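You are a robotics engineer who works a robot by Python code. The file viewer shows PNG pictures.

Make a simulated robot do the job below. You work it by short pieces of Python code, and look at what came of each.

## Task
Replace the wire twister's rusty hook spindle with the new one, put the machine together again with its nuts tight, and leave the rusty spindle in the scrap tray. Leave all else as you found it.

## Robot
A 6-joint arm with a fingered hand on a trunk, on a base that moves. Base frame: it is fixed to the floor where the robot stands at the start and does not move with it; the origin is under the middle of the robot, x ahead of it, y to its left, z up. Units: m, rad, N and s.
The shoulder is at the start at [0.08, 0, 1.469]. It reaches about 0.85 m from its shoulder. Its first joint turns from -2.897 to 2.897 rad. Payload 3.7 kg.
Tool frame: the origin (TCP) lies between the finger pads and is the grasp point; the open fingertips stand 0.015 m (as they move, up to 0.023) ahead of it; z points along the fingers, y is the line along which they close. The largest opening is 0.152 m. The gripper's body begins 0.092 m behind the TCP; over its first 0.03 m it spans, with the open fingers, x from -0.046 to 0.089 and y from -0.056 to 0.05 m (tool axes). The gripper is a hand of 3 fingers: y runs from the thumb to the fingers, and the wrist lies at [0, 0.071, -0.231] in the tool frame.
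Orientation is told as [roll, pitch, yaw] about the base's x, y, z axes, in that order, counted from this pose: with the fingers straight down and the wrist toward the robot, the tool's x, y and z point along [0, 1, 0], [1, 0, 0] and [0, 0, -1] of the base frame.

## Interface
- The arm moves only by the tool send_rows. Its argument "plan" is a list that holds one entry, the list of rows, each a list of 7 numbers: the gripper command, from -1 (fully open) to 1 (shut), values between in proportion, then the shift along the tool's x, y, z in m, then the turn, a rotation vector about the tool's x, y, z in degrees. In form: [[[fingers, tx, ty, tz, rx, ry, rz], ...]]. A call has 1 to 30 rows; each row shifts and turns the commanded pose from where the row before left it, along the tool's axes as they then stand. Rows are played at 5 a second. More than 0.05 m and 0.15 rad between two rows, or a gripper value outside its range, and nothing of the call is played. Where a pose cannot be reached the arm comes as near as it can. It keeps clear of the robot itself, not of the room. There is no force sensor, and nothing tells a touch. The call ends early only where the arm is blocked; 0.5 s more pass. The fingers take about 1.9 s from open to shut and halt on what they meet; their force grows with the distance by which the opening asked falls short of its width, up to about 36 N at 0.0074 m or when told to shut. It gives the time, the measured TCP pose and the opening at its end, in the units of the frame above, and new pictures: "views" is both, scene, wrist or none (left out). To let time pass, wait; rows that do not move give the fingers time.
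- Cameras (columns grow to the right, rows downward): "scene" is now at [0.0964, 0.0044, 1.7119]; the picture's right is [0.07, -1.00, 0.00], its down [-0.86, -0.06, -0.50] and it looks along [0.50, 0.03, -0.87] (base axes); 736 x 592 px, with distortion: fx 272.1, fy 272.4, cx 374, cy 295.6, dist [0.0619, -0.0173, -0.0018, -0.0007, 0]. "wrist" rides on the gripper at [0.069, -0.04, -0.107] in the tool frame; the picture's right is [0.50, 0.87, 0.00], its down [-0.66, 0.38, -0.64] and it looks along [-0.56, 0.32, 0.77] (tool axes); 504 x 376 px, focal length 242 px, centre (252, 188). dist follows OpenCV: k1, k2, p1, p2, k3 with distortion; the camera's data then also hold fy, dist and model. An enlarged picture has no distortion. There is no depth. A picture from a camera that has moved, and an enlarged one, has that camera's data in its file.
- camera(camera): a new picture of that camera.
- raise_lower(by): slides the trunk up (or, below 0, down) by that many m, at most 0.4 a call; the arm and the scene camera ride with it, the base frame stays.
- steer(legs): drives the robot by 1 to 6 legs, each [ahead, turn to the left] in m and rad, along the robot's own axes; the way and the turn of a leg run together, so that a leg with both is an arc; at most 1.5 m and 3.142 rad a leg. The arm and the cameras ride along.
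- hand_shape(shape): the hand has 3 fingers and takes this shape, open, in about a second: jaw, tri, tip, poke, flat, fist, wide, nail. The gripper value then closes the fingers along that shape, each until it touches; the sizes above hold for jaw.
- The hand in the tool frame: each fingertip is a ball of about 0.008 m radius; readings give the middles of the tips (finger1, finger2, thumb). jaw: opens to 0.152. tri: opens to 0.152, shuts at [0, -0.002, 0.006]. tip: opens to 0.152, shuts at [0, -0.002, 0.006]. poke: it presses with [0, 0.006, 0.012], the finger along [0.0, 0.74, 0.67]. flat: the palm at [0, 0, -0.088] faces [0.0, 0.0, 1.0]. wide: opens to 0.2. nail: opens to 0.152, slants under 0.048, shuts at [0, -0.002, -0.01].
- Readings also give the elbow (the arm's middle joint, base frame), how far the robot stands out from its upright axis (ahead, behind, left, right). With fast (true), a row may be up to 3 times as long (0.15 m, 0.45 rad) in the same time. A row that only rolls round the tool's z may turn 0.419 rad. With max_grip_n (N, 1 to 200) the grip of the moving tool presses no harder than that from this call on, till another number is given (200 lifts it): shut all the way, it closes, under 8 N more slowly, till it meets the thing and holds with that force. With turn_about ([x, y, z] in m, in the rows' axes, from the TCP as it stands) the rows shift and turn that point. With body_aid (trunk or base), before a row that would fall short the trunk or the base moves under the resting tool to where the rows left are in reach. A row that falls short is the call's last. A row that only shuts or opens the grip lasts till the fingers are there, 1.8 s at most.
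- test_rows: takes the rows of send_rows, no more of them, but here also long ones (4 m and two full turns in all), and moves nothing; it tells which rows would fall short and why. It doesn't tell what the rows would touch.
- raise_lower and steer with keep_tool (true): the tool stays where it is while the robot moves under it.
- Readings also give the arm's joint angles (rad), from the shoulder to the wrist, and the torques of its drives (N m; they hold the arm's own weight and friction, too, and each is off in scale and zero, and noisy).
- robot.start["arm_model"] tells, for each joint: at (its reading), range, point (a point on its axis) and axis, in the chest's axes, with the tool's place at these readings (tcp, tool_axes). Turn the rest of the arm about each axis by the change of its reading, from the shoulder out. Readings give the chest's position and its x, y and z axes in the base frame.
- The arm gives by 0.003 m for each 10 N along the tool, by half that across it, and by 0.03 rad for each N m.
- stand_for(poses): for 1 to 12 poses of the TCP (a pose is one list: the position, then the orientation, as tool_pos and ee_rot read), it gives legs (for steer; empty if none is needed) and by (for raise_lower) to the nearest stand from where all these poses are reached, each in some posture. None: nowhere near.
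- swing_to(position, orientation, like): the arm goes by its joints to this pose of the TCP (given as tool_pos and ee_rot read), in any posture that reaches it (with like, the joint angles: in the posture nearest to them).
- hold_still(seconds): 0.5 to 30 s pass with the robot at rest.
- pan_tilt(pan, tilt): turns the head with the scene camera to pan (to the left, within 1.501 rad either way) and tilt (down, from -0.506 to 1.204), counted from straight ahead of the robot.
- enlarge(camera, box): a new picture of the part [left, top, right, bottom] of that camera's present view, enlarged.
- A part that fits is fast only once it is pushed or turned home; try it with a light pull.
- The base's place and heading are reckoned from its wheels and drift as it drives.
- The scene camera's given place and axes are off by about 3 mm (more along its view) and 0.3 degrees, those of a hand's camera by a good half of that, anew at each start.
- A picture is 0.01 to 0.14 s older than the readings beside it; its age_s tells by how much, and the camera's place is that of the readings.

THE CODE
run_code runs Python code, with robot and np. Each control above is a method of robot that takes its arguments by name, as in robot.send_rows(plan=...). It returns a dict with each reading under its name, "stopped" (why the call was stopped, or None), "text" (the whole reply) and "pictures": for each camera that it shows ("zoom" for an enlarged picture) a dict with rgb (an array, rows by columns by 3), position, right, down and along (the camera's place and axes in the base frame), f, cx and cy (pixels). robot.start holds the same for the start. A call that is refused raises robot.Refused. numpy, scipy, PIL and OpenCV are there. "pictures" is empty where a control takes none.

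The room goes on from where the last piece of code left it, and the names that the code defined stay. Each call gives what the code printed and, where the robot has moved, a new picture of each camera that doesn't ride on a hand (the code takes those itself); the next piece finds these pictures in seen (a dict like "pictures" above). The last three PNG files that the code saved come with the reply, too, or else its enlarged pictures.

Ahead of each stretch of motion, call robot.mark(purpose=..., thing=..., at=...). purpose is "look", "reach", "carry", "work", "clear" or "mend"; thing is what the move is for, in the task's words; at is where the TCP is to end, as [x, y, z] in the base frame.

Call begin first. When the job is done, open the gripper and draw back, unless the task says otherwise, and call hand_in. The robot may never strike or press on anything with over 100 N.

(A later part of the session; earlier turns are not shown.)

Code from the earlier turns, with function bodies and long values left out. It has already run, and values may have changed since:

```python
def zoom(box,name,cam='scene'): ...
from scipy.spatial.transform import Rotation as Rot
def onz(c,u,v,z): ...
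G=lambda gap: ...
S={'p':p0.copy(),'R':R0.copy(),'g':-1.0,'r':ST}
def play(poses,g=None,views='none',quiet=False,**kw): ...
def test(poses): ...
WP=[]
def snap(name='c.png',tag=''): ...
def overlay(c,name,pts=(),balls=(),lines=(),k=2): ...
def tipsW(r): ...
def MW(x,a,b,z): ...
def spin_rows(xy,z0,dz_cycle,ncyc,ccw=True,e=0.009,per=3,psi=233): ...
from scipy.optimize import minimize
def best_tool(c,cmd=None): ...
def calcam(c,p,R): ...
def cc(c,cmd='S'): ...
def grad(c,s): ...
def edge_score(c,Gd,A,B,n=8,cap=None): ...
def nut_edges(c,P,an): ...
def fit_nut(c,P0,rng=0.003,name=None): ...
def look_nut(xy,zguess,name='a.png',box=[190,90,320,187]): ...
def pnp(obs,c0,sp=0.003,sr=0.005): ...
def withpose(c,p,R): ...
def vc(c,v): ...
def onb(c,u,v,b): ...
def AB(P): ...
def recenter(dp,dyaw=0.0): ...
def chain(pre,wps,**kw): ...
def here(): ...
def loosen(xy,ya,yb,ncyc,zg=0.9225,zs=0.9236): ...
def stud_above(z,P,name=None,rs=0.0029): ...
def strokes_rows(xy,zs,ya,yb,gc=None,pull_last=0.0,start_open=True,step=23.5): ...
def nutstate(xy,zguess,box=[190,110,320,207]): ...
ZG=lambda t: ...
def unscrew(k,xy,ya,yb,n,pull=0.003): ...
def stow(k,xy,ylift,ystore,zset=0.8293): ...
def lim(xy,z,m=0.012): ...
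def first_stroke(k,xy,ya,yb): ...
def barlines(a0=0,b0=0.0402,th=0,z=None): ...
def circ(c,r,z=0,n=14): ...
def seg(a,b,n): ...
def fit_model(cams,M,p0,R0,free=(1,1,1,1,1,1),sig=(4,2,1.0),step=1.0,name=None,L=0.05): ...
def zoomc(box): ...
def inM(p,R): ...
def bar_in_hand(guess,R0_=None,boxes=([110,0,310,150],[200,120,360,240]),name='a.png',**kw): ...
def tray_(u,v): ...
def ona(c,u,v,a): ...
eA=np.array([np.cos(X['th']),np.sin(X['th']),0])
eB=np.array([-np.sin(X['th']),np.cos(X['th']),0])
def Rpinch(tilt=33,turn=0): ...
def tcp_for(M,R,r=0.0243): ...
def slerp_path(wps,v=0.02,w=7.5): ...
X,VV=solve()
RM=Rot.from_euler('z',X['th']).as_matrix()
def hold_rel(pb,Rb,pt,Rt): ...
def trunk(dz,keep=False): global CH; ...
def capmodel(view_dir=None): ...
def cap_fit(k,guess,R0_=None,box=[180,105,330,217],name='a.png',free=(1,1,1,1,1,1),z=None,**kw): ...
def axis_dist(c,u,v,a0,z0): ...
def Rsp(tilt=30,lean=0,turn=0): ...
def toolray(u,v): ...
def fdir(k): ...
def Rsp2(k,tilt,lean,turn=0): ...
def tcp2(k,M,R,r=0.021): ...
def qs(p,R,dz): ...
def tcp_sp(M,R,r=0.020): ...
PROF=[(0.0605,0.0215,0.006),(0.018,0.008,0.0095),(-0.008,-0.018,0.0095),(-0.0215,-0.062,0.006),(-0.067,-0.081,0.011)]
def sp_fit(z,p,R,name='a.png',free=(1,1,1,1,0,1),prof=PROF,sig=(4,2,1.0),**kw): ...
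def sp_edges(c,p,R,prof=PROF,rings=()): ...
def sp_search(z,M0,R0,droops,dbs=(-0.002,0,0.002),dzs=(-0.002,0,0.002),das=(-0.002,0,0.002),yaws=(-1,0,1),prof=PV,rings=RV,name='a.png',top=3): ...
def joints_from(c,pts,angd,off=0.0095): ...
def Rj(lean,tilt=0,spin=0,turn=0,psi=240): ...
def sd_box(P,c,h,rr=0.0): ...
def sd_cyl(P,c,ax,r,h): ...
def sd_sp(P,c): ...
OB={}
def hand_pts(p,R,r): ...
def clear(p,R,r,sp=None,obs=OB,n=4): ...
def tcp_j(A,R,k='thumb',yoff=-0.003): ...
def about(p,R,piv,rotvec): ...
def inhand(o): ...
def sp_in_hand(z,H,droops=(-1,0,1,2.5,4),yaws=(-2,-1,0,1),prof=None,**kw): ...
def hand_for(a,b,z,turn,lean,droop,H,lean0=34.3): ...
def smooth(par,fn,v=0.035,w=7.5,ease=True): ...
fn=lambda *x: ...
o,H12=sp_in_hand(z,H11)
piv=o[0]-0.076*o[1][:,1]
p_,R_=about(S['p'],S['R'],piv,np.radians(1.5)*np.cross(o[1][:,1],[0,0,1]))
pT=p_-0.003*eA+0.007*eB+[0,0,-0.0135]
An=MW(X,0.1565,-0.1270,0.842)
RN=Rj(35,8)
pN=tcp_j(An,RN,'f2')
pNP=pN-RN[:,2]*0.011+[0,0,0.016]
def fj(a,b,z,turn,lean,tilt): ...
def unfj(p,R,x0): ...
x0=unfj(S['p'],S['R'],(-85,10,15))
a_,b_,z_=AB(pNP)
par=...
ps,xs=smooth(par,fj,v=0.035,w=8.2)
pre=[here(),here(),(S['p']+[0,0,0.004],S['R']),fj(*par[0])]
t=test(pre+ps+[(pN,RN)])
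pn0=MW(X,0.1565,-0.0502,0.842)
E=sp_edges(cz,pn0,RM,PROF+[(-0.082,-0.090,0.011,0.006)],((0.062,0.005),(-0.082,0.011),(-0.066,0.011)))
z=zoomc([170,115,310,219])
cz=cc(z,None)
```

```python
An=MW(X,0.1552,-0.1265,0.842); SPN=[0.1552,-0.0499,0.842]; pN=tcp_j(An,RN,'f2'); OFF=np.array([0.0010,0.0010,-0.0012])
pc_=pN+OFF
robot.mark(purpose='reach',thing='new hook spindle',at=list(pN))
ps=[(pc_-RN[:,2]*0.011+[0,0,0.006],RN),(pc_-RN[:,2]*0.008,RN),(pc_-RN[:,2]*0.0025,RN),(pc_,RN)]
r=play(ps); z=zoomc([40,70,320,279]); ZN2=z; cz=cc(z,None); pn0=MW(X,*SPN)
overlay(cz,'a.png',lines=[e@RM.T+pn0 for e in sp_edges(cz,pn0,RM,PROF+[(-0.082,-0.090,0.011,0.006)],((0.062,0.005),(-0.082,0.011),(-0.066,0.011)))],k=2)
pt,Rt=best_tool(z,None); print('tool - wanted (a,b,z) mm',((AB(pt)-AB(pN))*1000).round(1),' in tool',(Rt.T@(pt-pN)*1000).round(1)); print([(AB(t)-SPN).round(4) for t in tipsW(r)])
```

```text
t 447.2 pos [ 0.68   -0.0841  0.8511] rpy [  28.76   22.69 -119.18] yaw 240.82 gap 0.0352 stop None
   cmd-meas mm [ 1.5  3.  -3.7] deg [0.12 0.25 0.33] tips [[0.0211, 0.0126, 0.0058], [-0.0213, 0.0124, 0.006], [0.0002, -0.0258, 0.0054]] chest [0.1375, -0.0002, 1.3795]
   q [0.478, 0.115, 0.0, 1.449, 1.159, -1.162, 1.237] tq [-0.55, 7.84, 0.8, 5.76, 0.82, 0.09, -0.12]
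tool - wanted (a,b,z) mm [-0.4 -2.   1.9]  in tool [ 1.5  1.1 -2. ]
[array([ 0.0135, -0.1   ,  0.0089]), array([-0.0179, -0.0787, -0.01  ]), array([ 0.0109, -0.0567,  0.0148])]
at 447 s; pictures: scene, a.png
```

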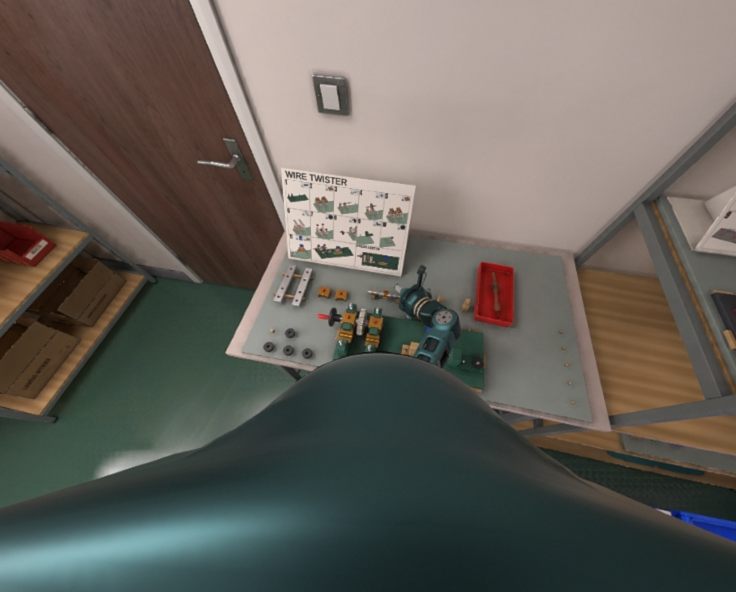

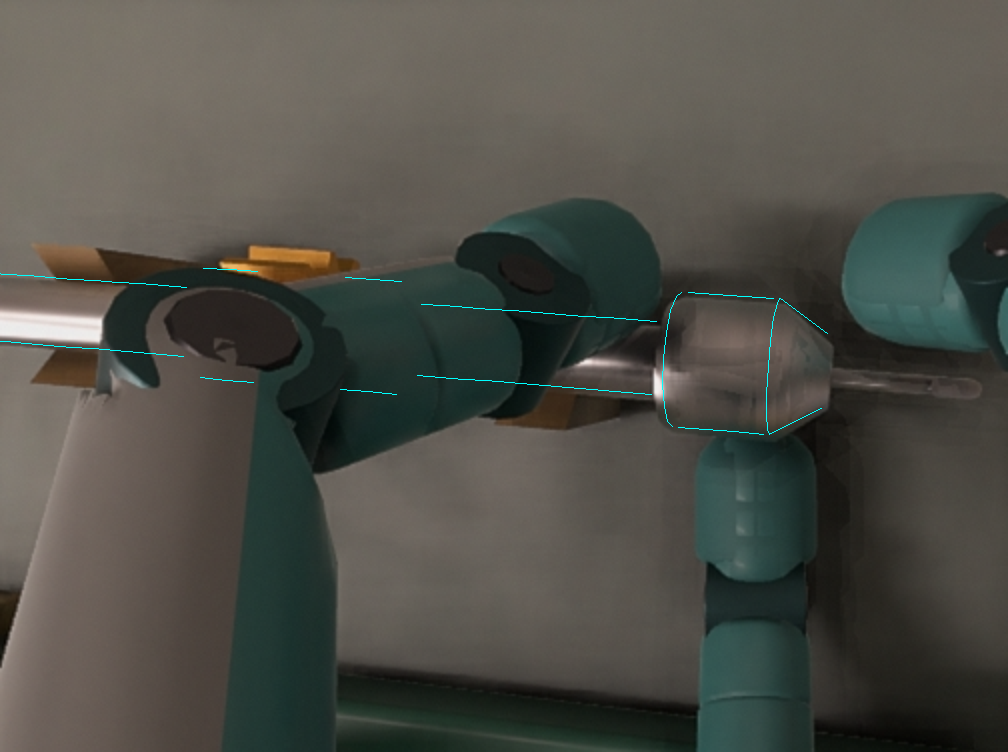

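```python
pC=pc_-0.0003*eA+0.0024*eB+[0,0,-0.0022]
robot.mark(purpose='reach',thing='new hook spindle',at=list(pN))
r=play([(pC,RN)]*4,g=[G(0.034),1.0,1.0,1.0],max_grip_n=22)
z=zoomc([20,60,340,299]); ZN3=z; cz=cc(z,None)
overlay(cz,'a.png',lines=[e@RM.T+pn0 for e in sp_edges(cz,pn0,RM,PROF+[(-0.082,-0.090,0.011,0.006)],((0.062,0.005),(-0.082,0.011),(-0.066,0.011)))],k=2)
pt,Rt=best_tool(z,None); print('tool - wanted (a,b,z) mm',((AB(pt)-AB(pN))*1000).round(1)); print([(AB(t)-SPN).round(4) for t in tipsW(r)])
```

```text
t 448.9 pos [ 0.6824 -0.0819  0.8461] rpy [  28.82   22.63 -118.89] yaw 241.11 gap 0.0234 stop None
   cmd-meas mm [-0.9  3.2 -0.9] deg [0.2  0.27 0.06] tips [[0.0138, 0.0082, 0.0047], [-0.0152, 0.0087, 0.0057], [0.0002, -0.0191, 0.0044]] chest [0.1375, -0.0002, 1.3795]
   q [0.471, 0.113, 0.0, 1.44, 1.162, -1.155, 1.229] tq [0.0, 7.88, 0.77, 5.33, 0.8, -0.01, -0.11]
tool - wanted (a,b,z) mm [ 1.3  0.6 -2.3]
[array([ 0.0111, -0.0902,  0.0033]), array([-0.0102, -0.0762, -0.0106]), array([ 0.01  , -0.0601,  0.008 ])]
at 449 s; pictures: scene, a.png
```

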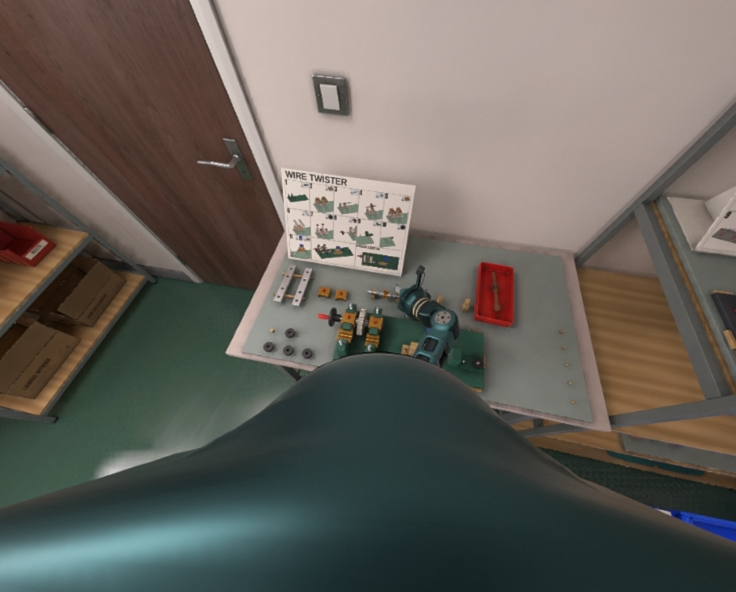

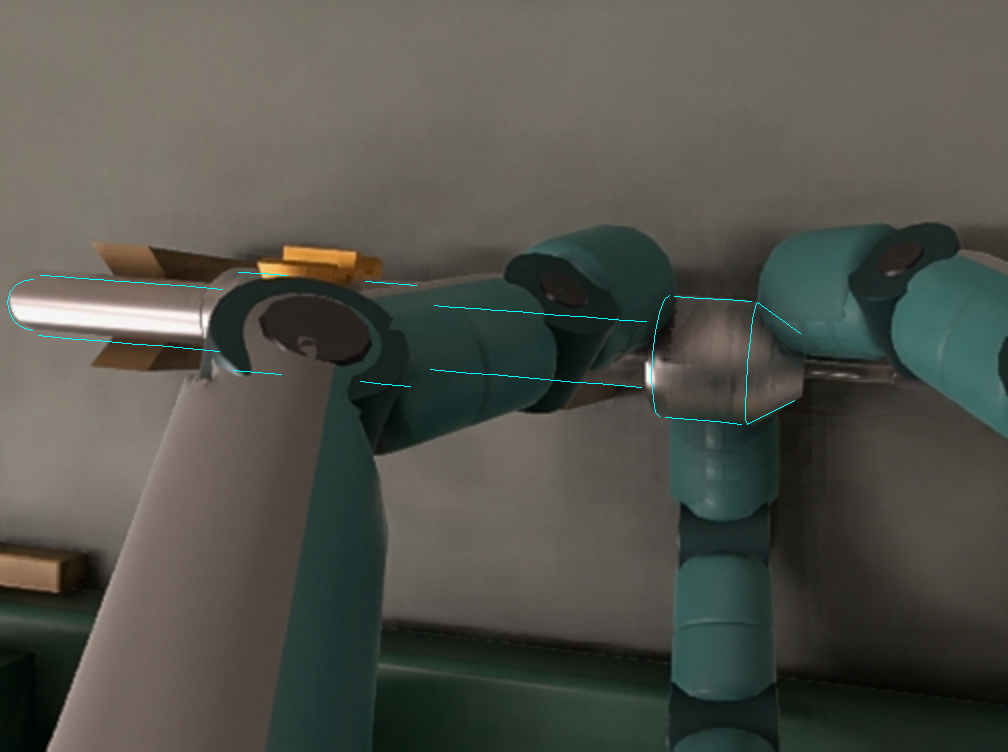

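```python
HN0=(Rt.T@(pn0-0.076*eB-pt),Rt.T@RM); print(HN0[0],HN0[1][:,1])
robot.mark(purpose='carry',thing='new hook spindle',at=list(pC+[0,0,0.03]))
ps=[(pC+[0,0,d],RN) for d in (0.003,0.009,0.017,0.025,0.030)]
r=play(ps); z=zoomc([20,60,340,299]); ZN4=z
o,HN1=sp_in_hand(z,HN0,droops=(0,1.5,3,4.5,6),yaws=(-4,-3,-2,-1,0))
```

```text
[-0.0026  0.0011  0.0034] [-0.4953 -0.858   0.1362]
t 450.4 pos [ 0.6814 -0.0808  0.8768] rpy [  28.48   22.69 -119.18] yaw 240.82 gap 0.0234 stop None
   cmd-meas mm [ 0.1  2.1 -1.6] deg [-0.01  0.02  0.22] tips [[0.0138, 0.0082, 0.0047], [-0.0163, 0.0101, 0.0055], [0.0002, -0.0191, 0.0044]] chest [0.1378, -0.0003, 1.3795]
   q [0.469, 0.106, 0.0, 1.571, 1.112, -1.204, 1.354] tq [-0.66, 8.4, 0.82, 6.57, 1.32, 0.41, -0.18]
   0.201 [ 0.4  1.1 -3.2  9.4 -3.8]
   0.209 [ 0.5  3.5 -4.6  4.2 -4. ]
pinion [ 0.1587 -0.0451  0.8635] chuck(-76) [ 0.1549 -0.1209  0.8674] left end [0.1619 0.0167 0.8604] droop deg 2.9 yaw -2.89
   tip b -93.4 radial 13.1 angle 33
   tip b -80.4 radial 14.2 angle -151
   tip b -63.6 radial 15.8 angle 58
in hand [-0.006  -0.0003  0.0078] [-0.4801 -0.8526  0.2062] change deg 4.12
at 450 s; pictures: scene, a.png
```

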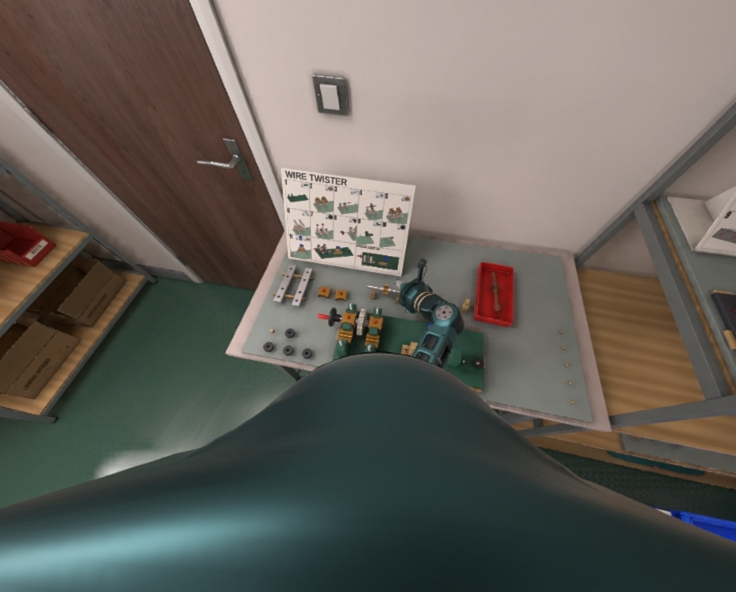

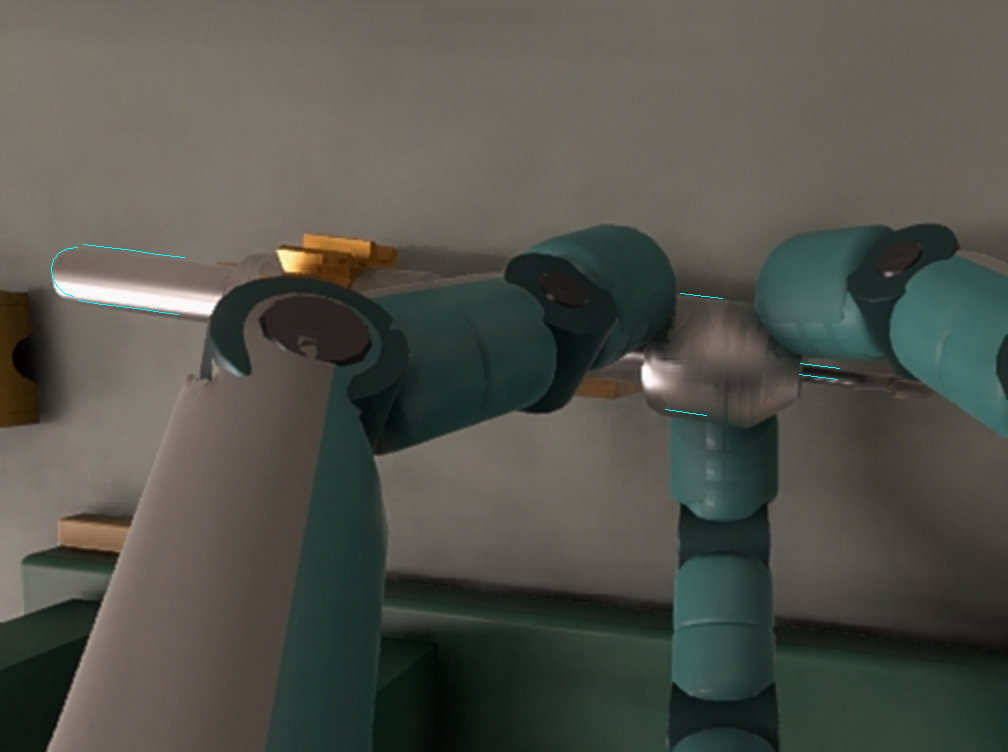

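```python
def sp_rot(z,H,rng=6,name='a.png',tr=0.0):
    pt,Rt=best_tool(z,None); c=calcam(z,pt,Rt); Gd=grad(c,2.0); G1=grad(c,1.0); M0=pt+Rt@H[0]; R0=Rt@H[1]
    prof=[(0.0605,0.030,0.006)]; rings=((0.062,0.0052),)
    def pose(y):
        R=R0@Rot.from_euler('zx',[y[1],-y[0]],degrees=True).as_matrix(); return M0+0.076*R[:,1],R
    def sc(y,Gk):
        p,R=pose(y); E=sp_edges(c,p,R,prof,rings); return edge_score(c,Gk,E[:,0]@R.T+p,E[:,1]@R.T+p,n=3)
    g=np.arange(-rng,rng+.01,0.5); cand=sorted([(sc((u,v),Gd),u,v) for u in g for v in g],reverse=True)
    y=np.array(cand[0][1:])
    for Gk in (Gd,G1):
        s=minimize(lambda y:-sc(y,Gk),y,method='Nelder-Mead',options=dict(initial_simplex=y+np.r_[np.zeros((1,2)),np.eye(2)*0.3],xatol=0.01,fatol=1e-6)); y=s.x
    p,R=pose(y); overlay(c,name,lines=[e@R.T+p for e in sp_edges(c,p,R,PROF+[(-0.082,-0.090,0.011,0.005)],((0.062,0.005),(-0.082,0.011),(-0.066,0.011)))],k=2)
    ax=RM.T@R[:,1]; Hn=(H[0],Rt.T@R)
    print('d',y.round(2),'score',round(-s.fun,3),'pinion',AB(p).round(4),'chuck',AB(M0).round(4),'left end',AB(p+0.062*R[:,1]).round(4),'droop',round(-np.degrees(np.arcsin(ax[2])),2),'yaw',round(np.degrees(np.arctan2(-ax[0],ax[1])),2),'axis in hand',Hn[1][:,1].round(4))
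    return (p,R,pt,Rt),Hn
o,HN1=sp_rot(ZN4,HN0)
fn=lambda *x:hand_for(*x,HN1,35)
for lean in (22,26,30,34):
    for zc in (0.878,0.90,0.945):
        p,R=fn(-0.025,-0.076,zc,0,lean,0); print(lean,zc,qs(p,R,0),qs(p,R,0.05),qs(p,R,0.098),clear(p,R,(0.016,0.019,0.019),None,n=2),clear(p,R,0.0237,None,n=1),test([(p,R)])[:75].replace('\n',' '))
```

```text
d [ 3.24 -3.27] score 0.194 pinion [ 0.1589 -0.0496  0.8684] chuck [ 0.1544 -0.1253  0.8726] left end [0.1625 0.0122 0.8649] droop 3.18 yaw -3.36 axis in hand [-0.4763 -0.8528  0.214 ]
22 0.878 [-0.29, 2.08, 1.05, -1.49, 1.6] [-0.29, 1.89, 1.07, -1.4, 1.43] [-0.26, 1.68, 1.11, -1.32, 1.27] [(-2.2, 'thumb', 0, 'bearingR'), (-0.3, 'thumb', 4, 'midpostR')] [(-3.7, 'thumb', 2, 'midpostR')] every row is in reach fingertips at the last pose, as now bent (base frame)
22 0.9 [-0.28, 2.16, 1.05, -1.53, 1.67] [-0.29, 1.98, 1.06, -1.44, 1.51] [-0.28, 1.78, 1.09, -1.35, 1.35] [(9.3, 'thumb', 0, 'midpostR'), (14.3, 'f2', 0, 'bearingR')] [(8.6, 'thumb', 0, 'midpostR')] every row is in reach fingertips at the last pose, as now bent (base frame)
22 0.945 [-0.24, 2.3, 1.05, -1.63, 1.83] [-0.28, 2.14, 1.05, -1.52, 1.66] [-0.29, 1.96, 1.06, -1.43, 1.5] [(30.9, 'f2', 2, 'studNR'), (43.3, 'f2', 0, 'nearpostR')] [(28.8, 'f2', 0, 'studNR')] every row is in reach fingertips at the last pose, as now bent (base frame)
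26 0.878 [-0.33, 2.08, 1.1, -1.46, 1.5] [-0.32, 1.88, 1.12, -1.38, 1.33] [-0.29, 1.67, 1.16, -1.3, 1.16] [(-1.4, 'thumb', 0, 'bearingR'), (0.5, 'thumb', 3, 'midpostR')] [(-2.9, 'thumb', 2, 'midpostR')] every row is in reach fingertips at the last pose, as now bent (base frame)
26 0.9 [-0.32, 2.16, 1.09, -1.5, 1.57] [-0.33, 1.97, 1.11, -1.41, 1.4] [-0.3, 1.77, 1.14, -1.34, 1.24] [(10.0, 'thumb', 0, 'midpostR'), (13.8, 'f2', 0, 'bearingR')] [(9.5, 'thumb', 0, 'midpostR')] every row is in reach fingertips at the last pose, as now bent (base frame)
26 0.945 [-0.29, 2.31, 1.09, -1.59, 1.74] [-0.32, 2.14, 1.09, -1.49, 1.56] [-0.32, 1.96, 1.11, -1.41, 1.39] [(30.6, 'f2', 3, 'studNR'), (42.5, 'f2', 0, 'nearpostR')] [(28.5, 'f2', 1, 'studNR')] every row is in reach fingertips at the last pose, as now bent (base frame)
30 0.878 [-0.36, 2.07, 1.15, -1.44, 1.39] [-0.35, 1.87, 1.18, -1.36, 1.22] [-0.31, 1.65, 1.22, -1.3, 1.05] [(-0.7, 'thumb', 0, 'bearingR'), (1.3, 'thumb', 3, 'midpostR')] [(-2.1, 'thumb', 1, 'midpostR')] every row is in reach fingertips at the last pose, as now bent (base frame)
30 0.9 [-0.36, 2.15, 1.14, -1.47, 1.47] [-0.36, 1.96, 1.16, -1.39, 1.29] [-0.33, 1.75, 1.2, -1.33, 1.13] [(10.7, 'thumb', 0, 'midpostR'), (13.2, 'f2', 0, 'bearingR')] [(10.4, 'thumb', 0, 'midpostR')] every row is in reach fingertips at the last pose, as now bent (base frame)
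30 0.945 [-0.33, 2.3, 1.13, -1.55, 1.63] [-0.36, 2.13, 1.14, -1.46, 1.45] [-0.35, 1.94, 1.16, -1.39, 1.28] [(30.2, 'f2', 4, 'studNR'), (41.7, 'f2', 0, 'nearpostR')] [(28.2, 'f2', 2, 'studNR')] every row is in reach fingertips at the last pose, as now bent (base frame)
34 0.878 [-0.39, 2.05, 1.2, -1.42, 1.28] [-0.37, 1.84, 1.23, -1.36, 1.1] [-0.33, 1.62, 1.27, -1.3, 0.93] [(-0.1, 'thumb', 0, 'bearingR'), (2.0, 'thumb', 2, 'midpostR')] [(-1.4, 'thumb', 1, 'midpostR')] every row is in reach fingertips at the last pose, as now bent (base frame)
34 0.9 [-0.39, 2.13, 1.19, -1.45, 1.35] [-0.38, 1.94, 1.22, -1.38, 1.18] [-0.35, 1.73, 1.25, -1.33, 1.01] [(11.5, 'thumb', 0, 'midpostR'), (12.8, 'f2', 0, 'bearingR')] [(11.4, 'thumb', 0, 'midpostR')] every row is in reach fingertips at the last pose, as now bent (base frame)
34 0.945 [-0.37, 2.29, 1.17, -1.52, 1.52] [-0.39, 2.11, 1.19, -1.44, 1.34] [-0.38, 1.92, 1.22, -1.38, 1.17] [(29.7, 'f2', 4, 'studNR'), (41.1, 'f2', 0, 'nearpostR')] [(27.9, 'f2', 3, 'studNR')] every row is in reach fingertips at the last pose, as now bent (base frame)
at 450 s; pictures: scene, a.png
```

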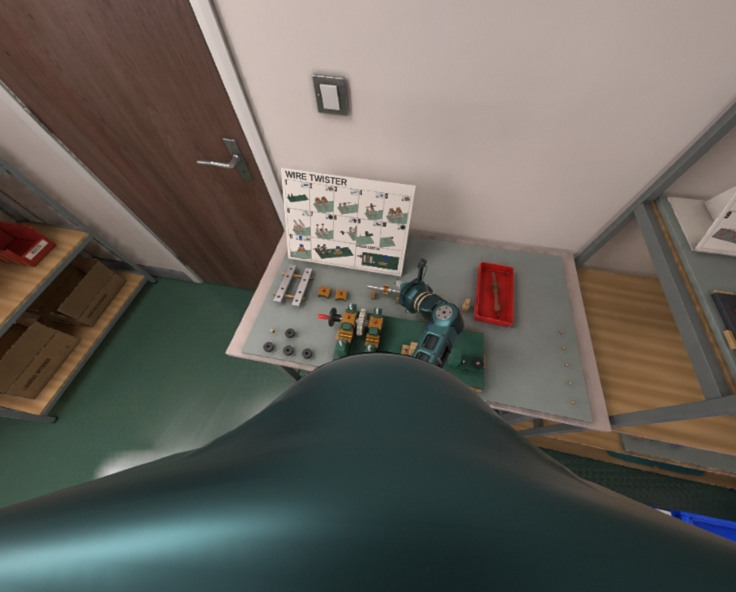

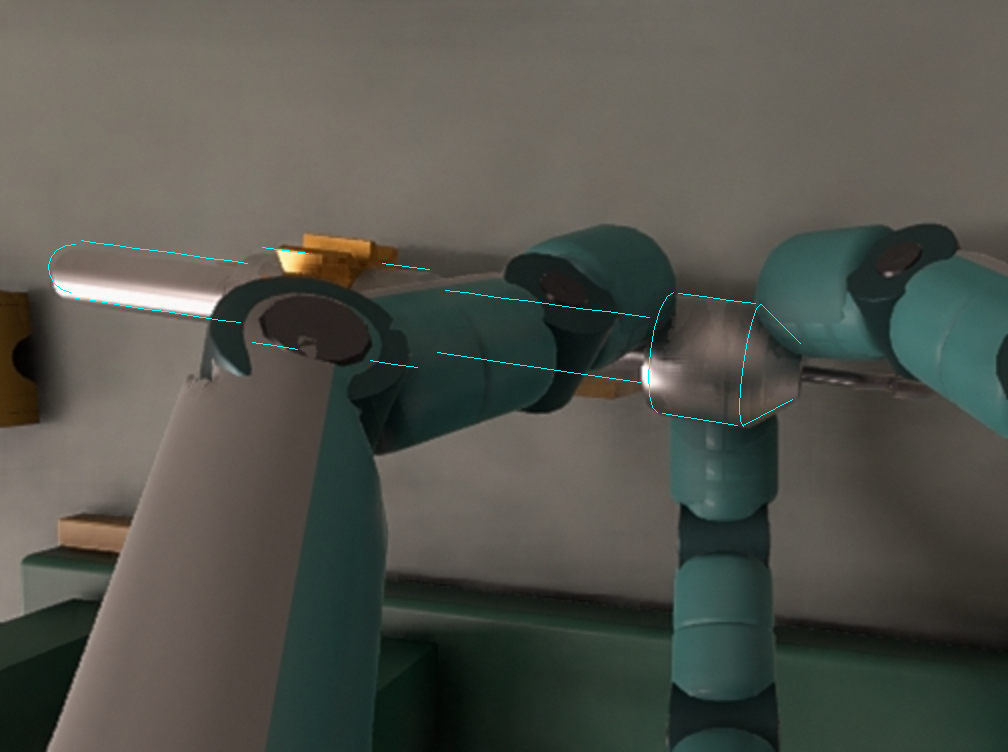

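```python
x0=(0.1544,-0.1253,0.8726,-3.36,35,3.18); pp,RR=fn(*x0); print((S['p']-pp)*1000,np.degrees(Rot.from_matrix(S['R']@RR.T).as_rotvec()))
OFFC=np.array([0.0005,0.0015,-0.0012])
fc=lambda *x:(lambda p,R:(p+OFFC,R))(*hand_for(*x,HN1,35))
par=[x0,(0.145,-0.122,0.915,-2,34.5,1),(0.10,-0.108,0.955,-0.5,34,-0.5),(0.02,-0.086,0.957,0,33,-0.5),(-0.021,-0.0775,0.940,0,33,-0.5),(-0.025,-0.076,0.906,0,33,-0.5)]
ps,xs=smooth(par,fc,v=0.026,w=7)
def sp_clear(p,R,H):
    Rs=R@H[1]; pc=p-OFFC+R@H[0]+0.076*Rs[:,1]; bs=np.linspace(-0.113,0.062,60)
    rad=np.where(abs(bs)<0.008,0.014,np.where(abs(bs)<0.02,0.0095,np.where((bs<-0.064)&(bs>-0.088),0.011,0.006)))
    P=np.array([AB(pc+b*Rs[:,1]) for b in bs]); return min((round(float((f(P)-rad).min())*1000,1),k) for k,f in OB.items())
for (p,R),x in zip(ps,xs): print(x.round(3),qs(p,R,0),sp_clear(p,R,HN1),clear(p-OFFC,R,0.019,n=1))
t=test(ps); print(t[:100])
if t.startswith('every'):
    robot.mark(purpose='carry',thing='new hook spindle',at=list(fc(-0.025,-0.076,0.878,0,33,0)[0]))
    r=play(ps); z=zoomc([20,60,340,299]); ZN5=z; o,HN2=sp_rot(z,HN1,rng=3); zz=zoom([320,290,420,370],'z1.png'); ZS5=zz
```

```text
[ 0.3455  2.2533 -1.7387] [0.0936 0.1218 0.2306]
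[ 0.154 -0.125  0.884 -3.001 34.865  2.546] [0.11, 1.6, 1.11, -1.23, 1.39] (54.6, 'mat') [(48.0, 'f2', 15, 'plate')]
[ 0.149 -0.123  0.904 -2.36  34.628  1.494] [0.11, 1.68, 1.11, -1.29, 1.45] (62.9, 'farpostR') [(65.6, 'f2', 12, 'plate')]
[ 0.138 -0.12   0.927 -1.574 34.371  0.497] [0.09, 1.78, 1.11, -1.35, 1.53] (59.4, 'farpostR') [(74.3, 'f2', 12, 'farpostR')]
[ 0.121 -0.114  0.946 -0.933 34.198 -0.19 ] [0.06, 1.89, 1.12, -1.4, 1.6] (49.8, 'studFR') [(71.4, 'f2', 13, 'studFR')]
[ 0.098 -0.107  0.955 -0.475 33.974 -0.5  ] [0.0, 1.99, 1.12, -1.44, 1.64] (34.9, 'studFR') [(62.9, 'f2', 4, 'studFR')]
[ 0.073 -0.1    0.956 -0.233 33.593 -0.5  ] [-0.06, 2.07, 1.13, -1.46, 1.65] (22.7, 'studFR') [(52.0, 'f2', 0, 'studFR')]
[ 0.048 -0.093  0.957 -0.073 33.212 -0.5  ] [-0.13, 2.14, 1.13, -1.48, 1.66] (23.9, 'studFR') [(44.7, 'thumb', 0, 'studFR')]
[ 0.023 -0.087  0.957 -0.001 33.003 -0.5  ] [-0.2, 2.21, 1.14, -1.5, 1.65] (28.7, 'gear') [(46.8, 'thumb', 0, 'studFR')]
[-0.002 -0.081  0.953  0.    33.    -0.5  ] [-0.28, 2.26, 1.15, -1.51, 1.61] (29.0, 'gear') [(44.8, 'f2', 11, 'studNR')]
[-0.022 -0.077  0.938  0.    33.    -0.5  ] [-0.36, 2.26, 1.17, -1.51, 1.52] (25.5, 'gear') [(29.6, 'f2', 6, 'studNR')]
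[-0.025 -0.076  0.918  0.    33.    -0.5  ] [-0.38, 2.19, 1.18, -1.48, 1.44] (12.9, 'gear') [(21.3, 'f2', 0, 'nearpostR')]
[-0.025 -0.076  0.906  0.    33.    -0.5  ] [-0.38, 2.15, 1.18, -1.46, 1.4] (6.6, 'gear') [(16.6, 'f2', 0, 'bearingR')]
every row is in reach
fingertips at the last pose, as now bent (base frame): [[0.519, -0.022, 0.908]
t 453.3 pos [ 0.5092 -0.0098  0.9106] rpy [  25.67   25.61 -117.17] yaw 242.83 gap 0.0242 stop None
   cmd-meas mm [ 1.   1.9 -1.5] deg [0.06 0.41 0.16] tips [[0.0138, 0.0082, 0.0047], [-0.0166, 0.0099, 0.0057], [-0.0002, -0.0175, 0.0055]] chest [0.1376, -0.0001, 1.3795]
   q [0.641, -0.387, 0.0, 2.152, 1.185, -1.456, 1.391] tq [-0.65, 0.8, 0.82, 6.48, 1.39, 0.25, -0.1]
d [0.6  0.34] score 0.323 pinion [-0.0256 -0.0005  0.9058] chuck [-0.0255 -0.0765  0.906 ] left end [-0.0258  0.0615  0.9057] droop 0.11 yaw 0.14 axis in hand [-0.4852 -0.8465  0.219 ]
at 453 s; pictures: scene, a.png, z1.png
```

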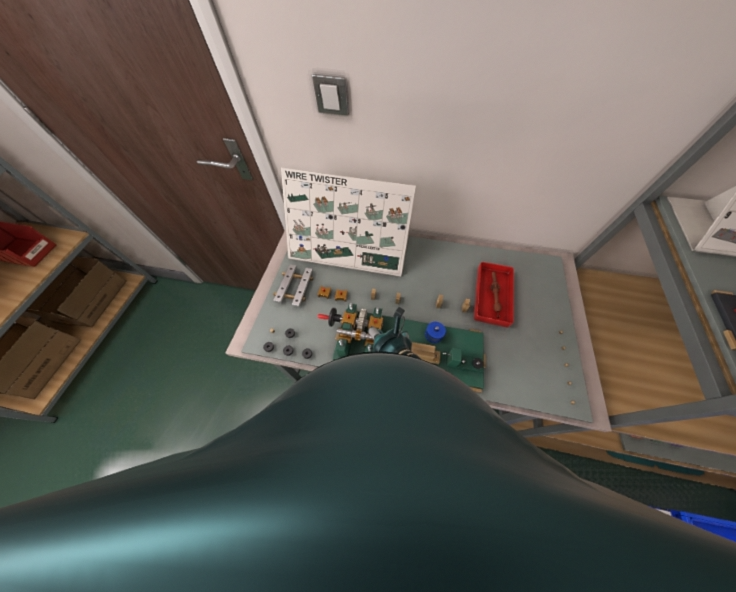

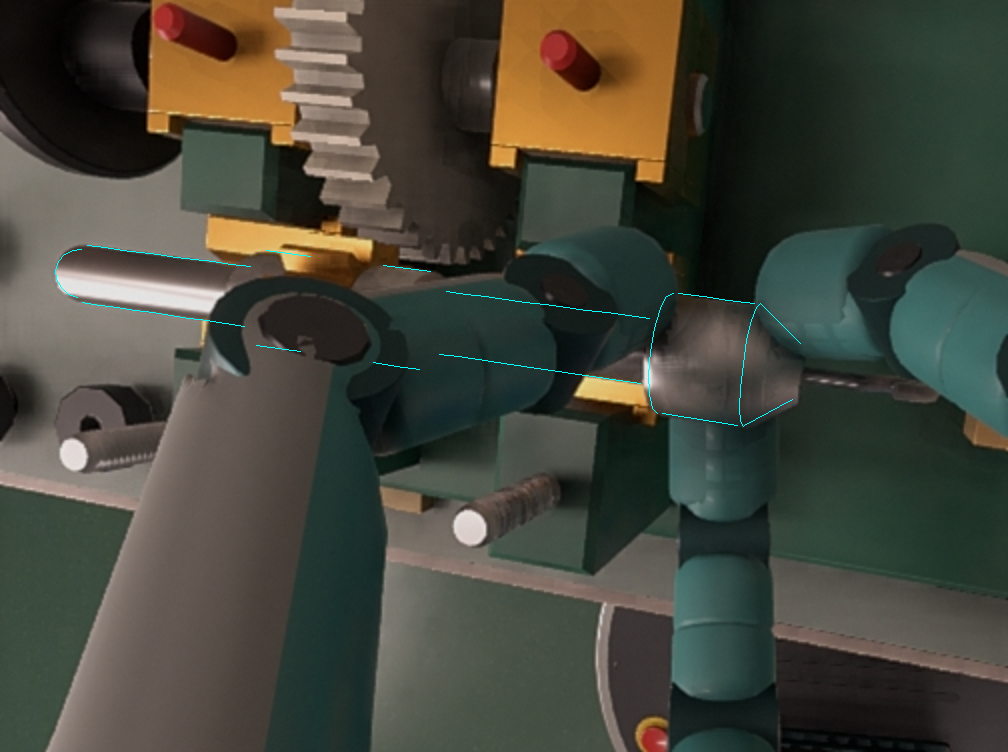

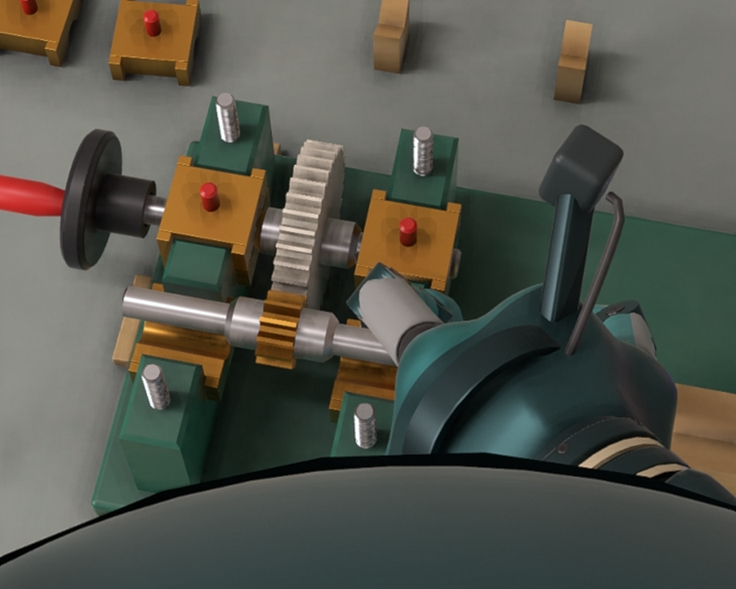

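```python
cz=cc(ZN5,None)
for nm,uv,P in (('studNR',(470,527),(-0.0583,-0.0402,0.9229)),('studNL',(74,453),(-0.0583,0.0402,0.9229)),('pinFR',(556,47),(0.025,-0.0402,0.9077)),('pinFL',(167,17),(0.025,0.0402,0.9077))):
    print(nm,((AB(onz(cz,uv[0]/2,uv[1]/2,P[2]))-P)*1000).round(1))
print(type(ZS5),[k for k in ZS5])
p_,R_=o[0],o[1]
overlay(ZS5,'a.png',lines=[e@R_.T+p_ for e in sp_edges(ZS5,p_,R_,PROF,((0.062,0.005),(0.018,0.0095),(-0.018,0.0095)))],pts=[MW(X,a,b,0.9229) for a in (-0.0583,0.0583) for b in (-0.0402,0.0402)],k=2)
```

```text
studNR [-0.2  0.3  0. ]
studNL [-0.1  1.2  0. ]
pinFR [ 1.  -0.2  0. ]
pinFL [1.3 0.2 0. ]
<class 'dict'> ['position', 'right', 'down', 'along', 'f', 'cx', 'cy', 'age_s', 'rgb']
at 453 s; pictures: a.png
```

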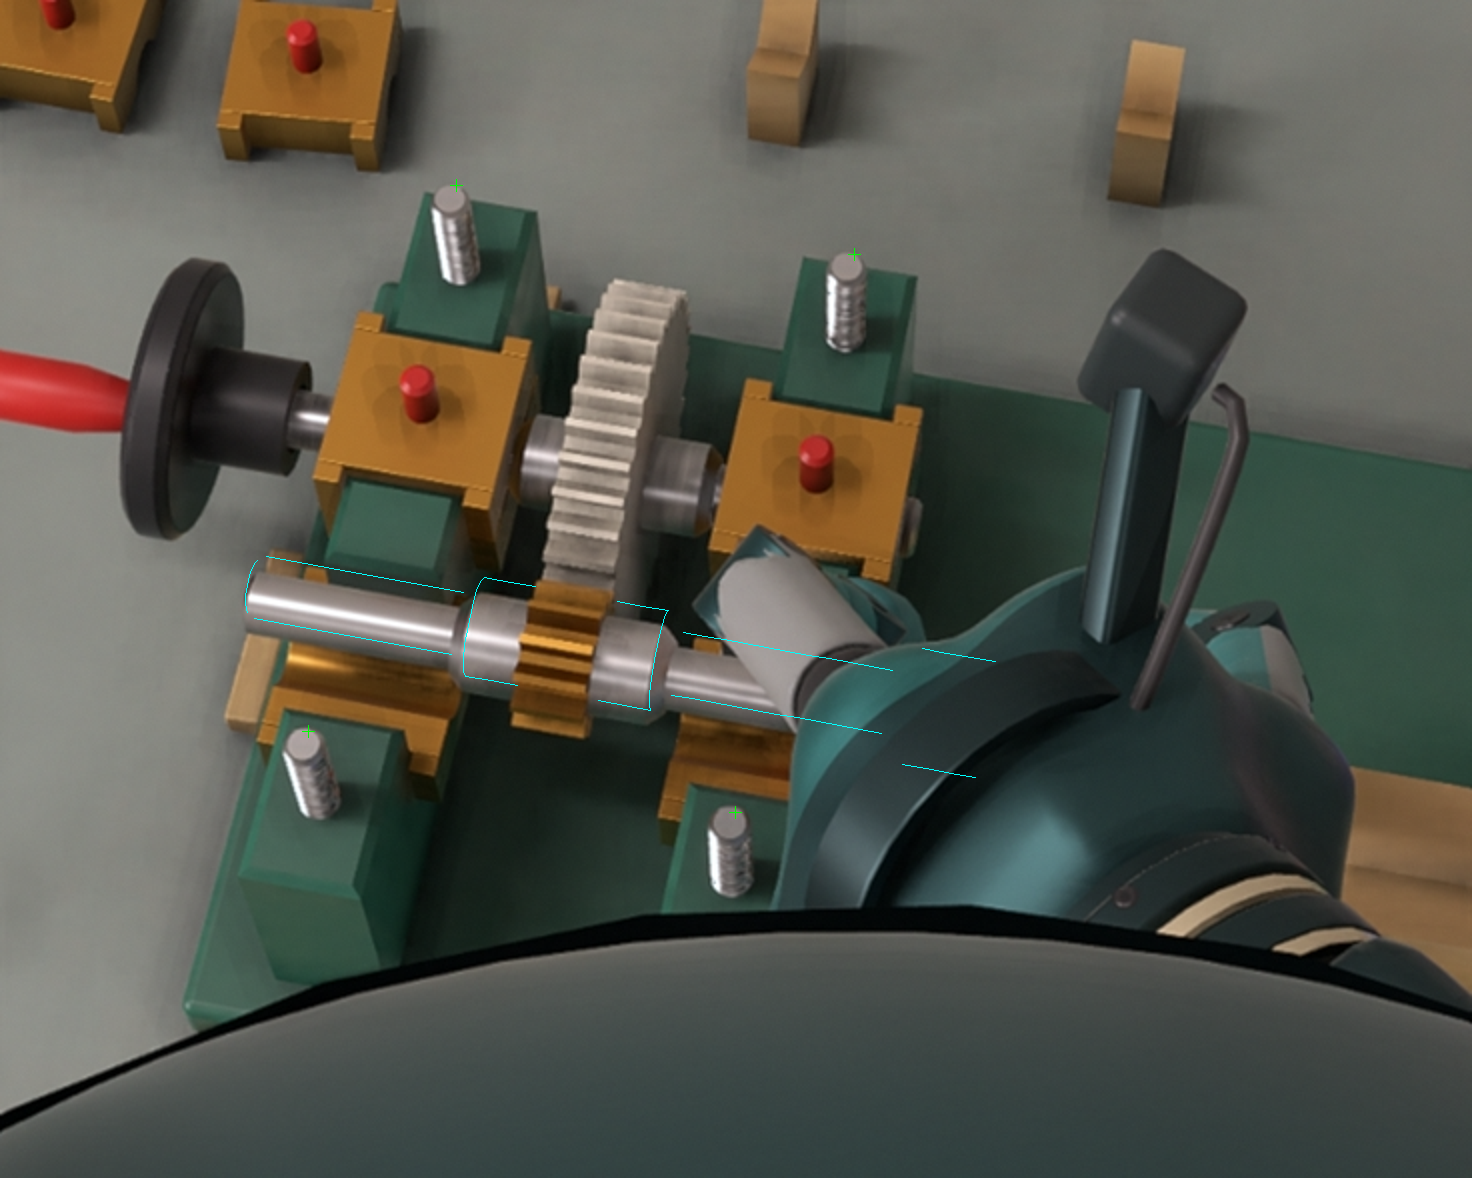

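```python
pa=S['p'].copy(); Ra=S['R']; sh=0.0007*eA+0.0005*eB
ps=[(pa+sh+[0,0,-d],Ra) for d in (0.006,0.014,0.020,0.024,0.0268,0.0285)]
robot.mark(purpose='carry',thing='new hook spindle',at=list(ps[-1][0]))
r=play(ps); z=zoomc([20,60,340,299]); ZN6=z; o,HN3=sp_rot(z,HN2,rng=3); zz=zoom([330,300,400,356],'z1.png')
```

```text
t 455.0 pos [ 0.5104 -0.0074  0.8826] rpy [  25.78   25.67 -117.34] yaw 242.66 gap 0.024 stop None
   cmd-meas mm [ 0.6 -0.1 -2. ] deg [0.05 0.53 0.38] tips [[0.0138, 0.0082, 0.0047], [-0.0158, 0.0103, 0.0051], [-0.0002, -0.0175, 0.0055]] chest [0.1372, -0.0, 1.3796]
   q [0.632, -0.387, 0.0, 2.047, 1.199, -1.407, 1.297] tq [0.24, 0.1, 0.81, 5.1, 0.83, -0.09, -0.03]
d [ 0.44 -0.53] score 0.354 pinion [-0.024   0.0016  0.8777] chuck [-0.0247 -0.0744  0.8784] left end [-0.0235  0.0636  0.8771] droop 0.51 yaw -0.5 axis in hand [-0.4813 -0.8458  0.2303]
at 455 s; pictures: scene, a.png, z1.png
```

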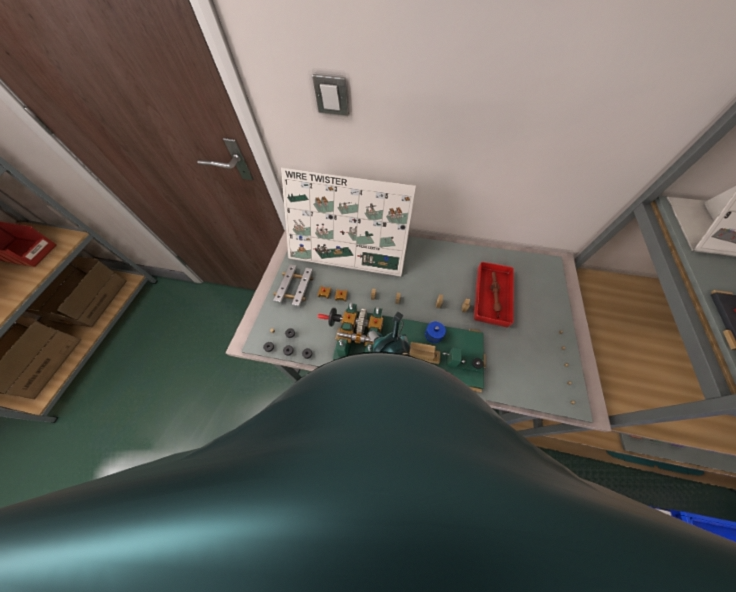

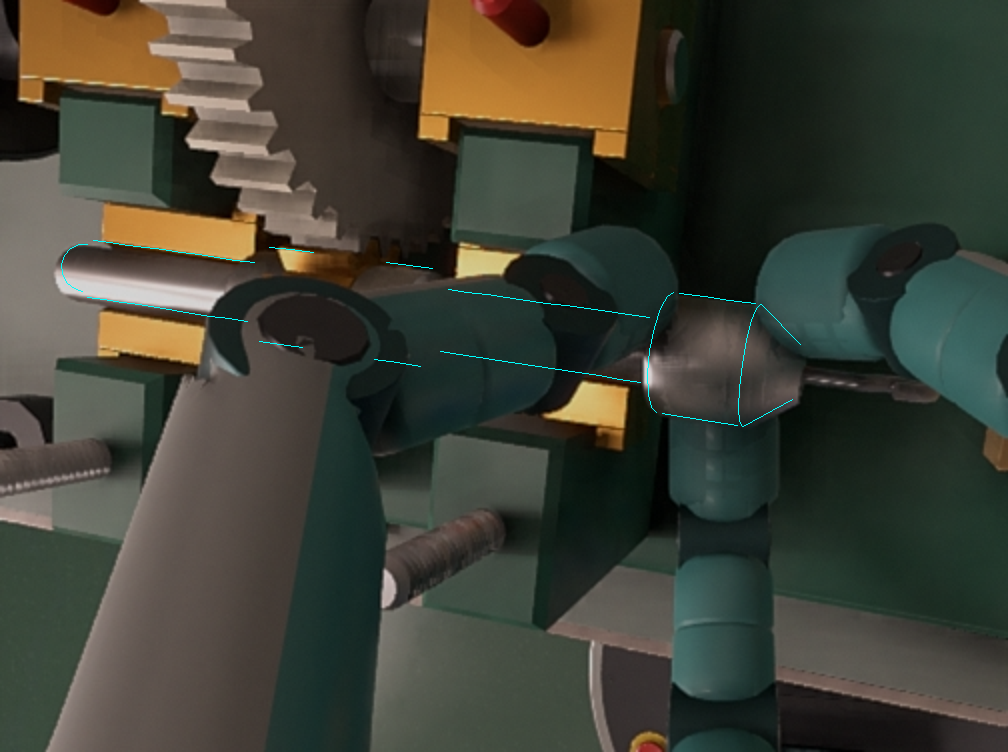

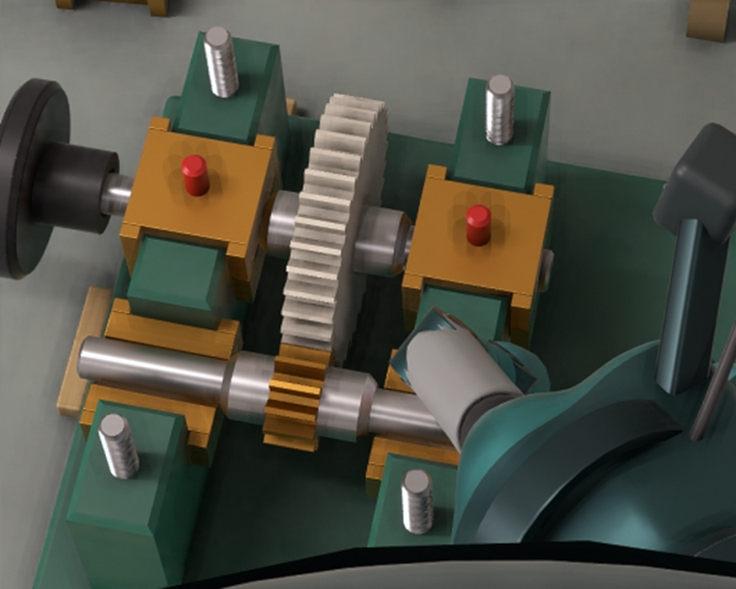

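```python
pb_=S['p']-0.0023*eB+[0,0,-0.0004]
robot.mark(purpose='carry',thing='new hook spindle',at=list(pb_))
r=play([(pb_,Ra)]); z=zoomc([20,60,340,299]); ZN7=z; o,HN4=sp_rot(z,HN2,rng=2); zz=zoom([335,315,385,355],'z1.png')
```

```text
t 455.7 pos [ 0.5091 -0.01    0.8829] rpy [  25.84   25.84 -117.28] yaw 242.72 gap 0.0241 stop None
   cmd-meas mm [ 1.6  0.2 -2.7] deg [-0.08  0.65  0.35] tips [[0.0138, 0.0082, 0.0047], [-0.0163, 0.0089, 0.0048], [-0.0002, -0.0189, 0.0049]] chest [0.1355, 0.0009, 1.3791]
   q [0.646, -0.386, 0.0, 2.044, 1.204, -1.421, 1.292] tq [0.05, 0.12, 0.83, 4.37, 0.25, 0.05, 0.0]
d [ 0.26 -0.9 ] score 0.357 pinion [-0.0243 -0.0005  0.8781] chuck [-0.0254 -0.0765  0.8784] left end [-0.0234  0.0615  0.8779] droop 0.21 yaw -0.83 axis in hand [-0.475  -0.849   0.2314]
at 456 s; pictures: scene, a.png, z1.png
```

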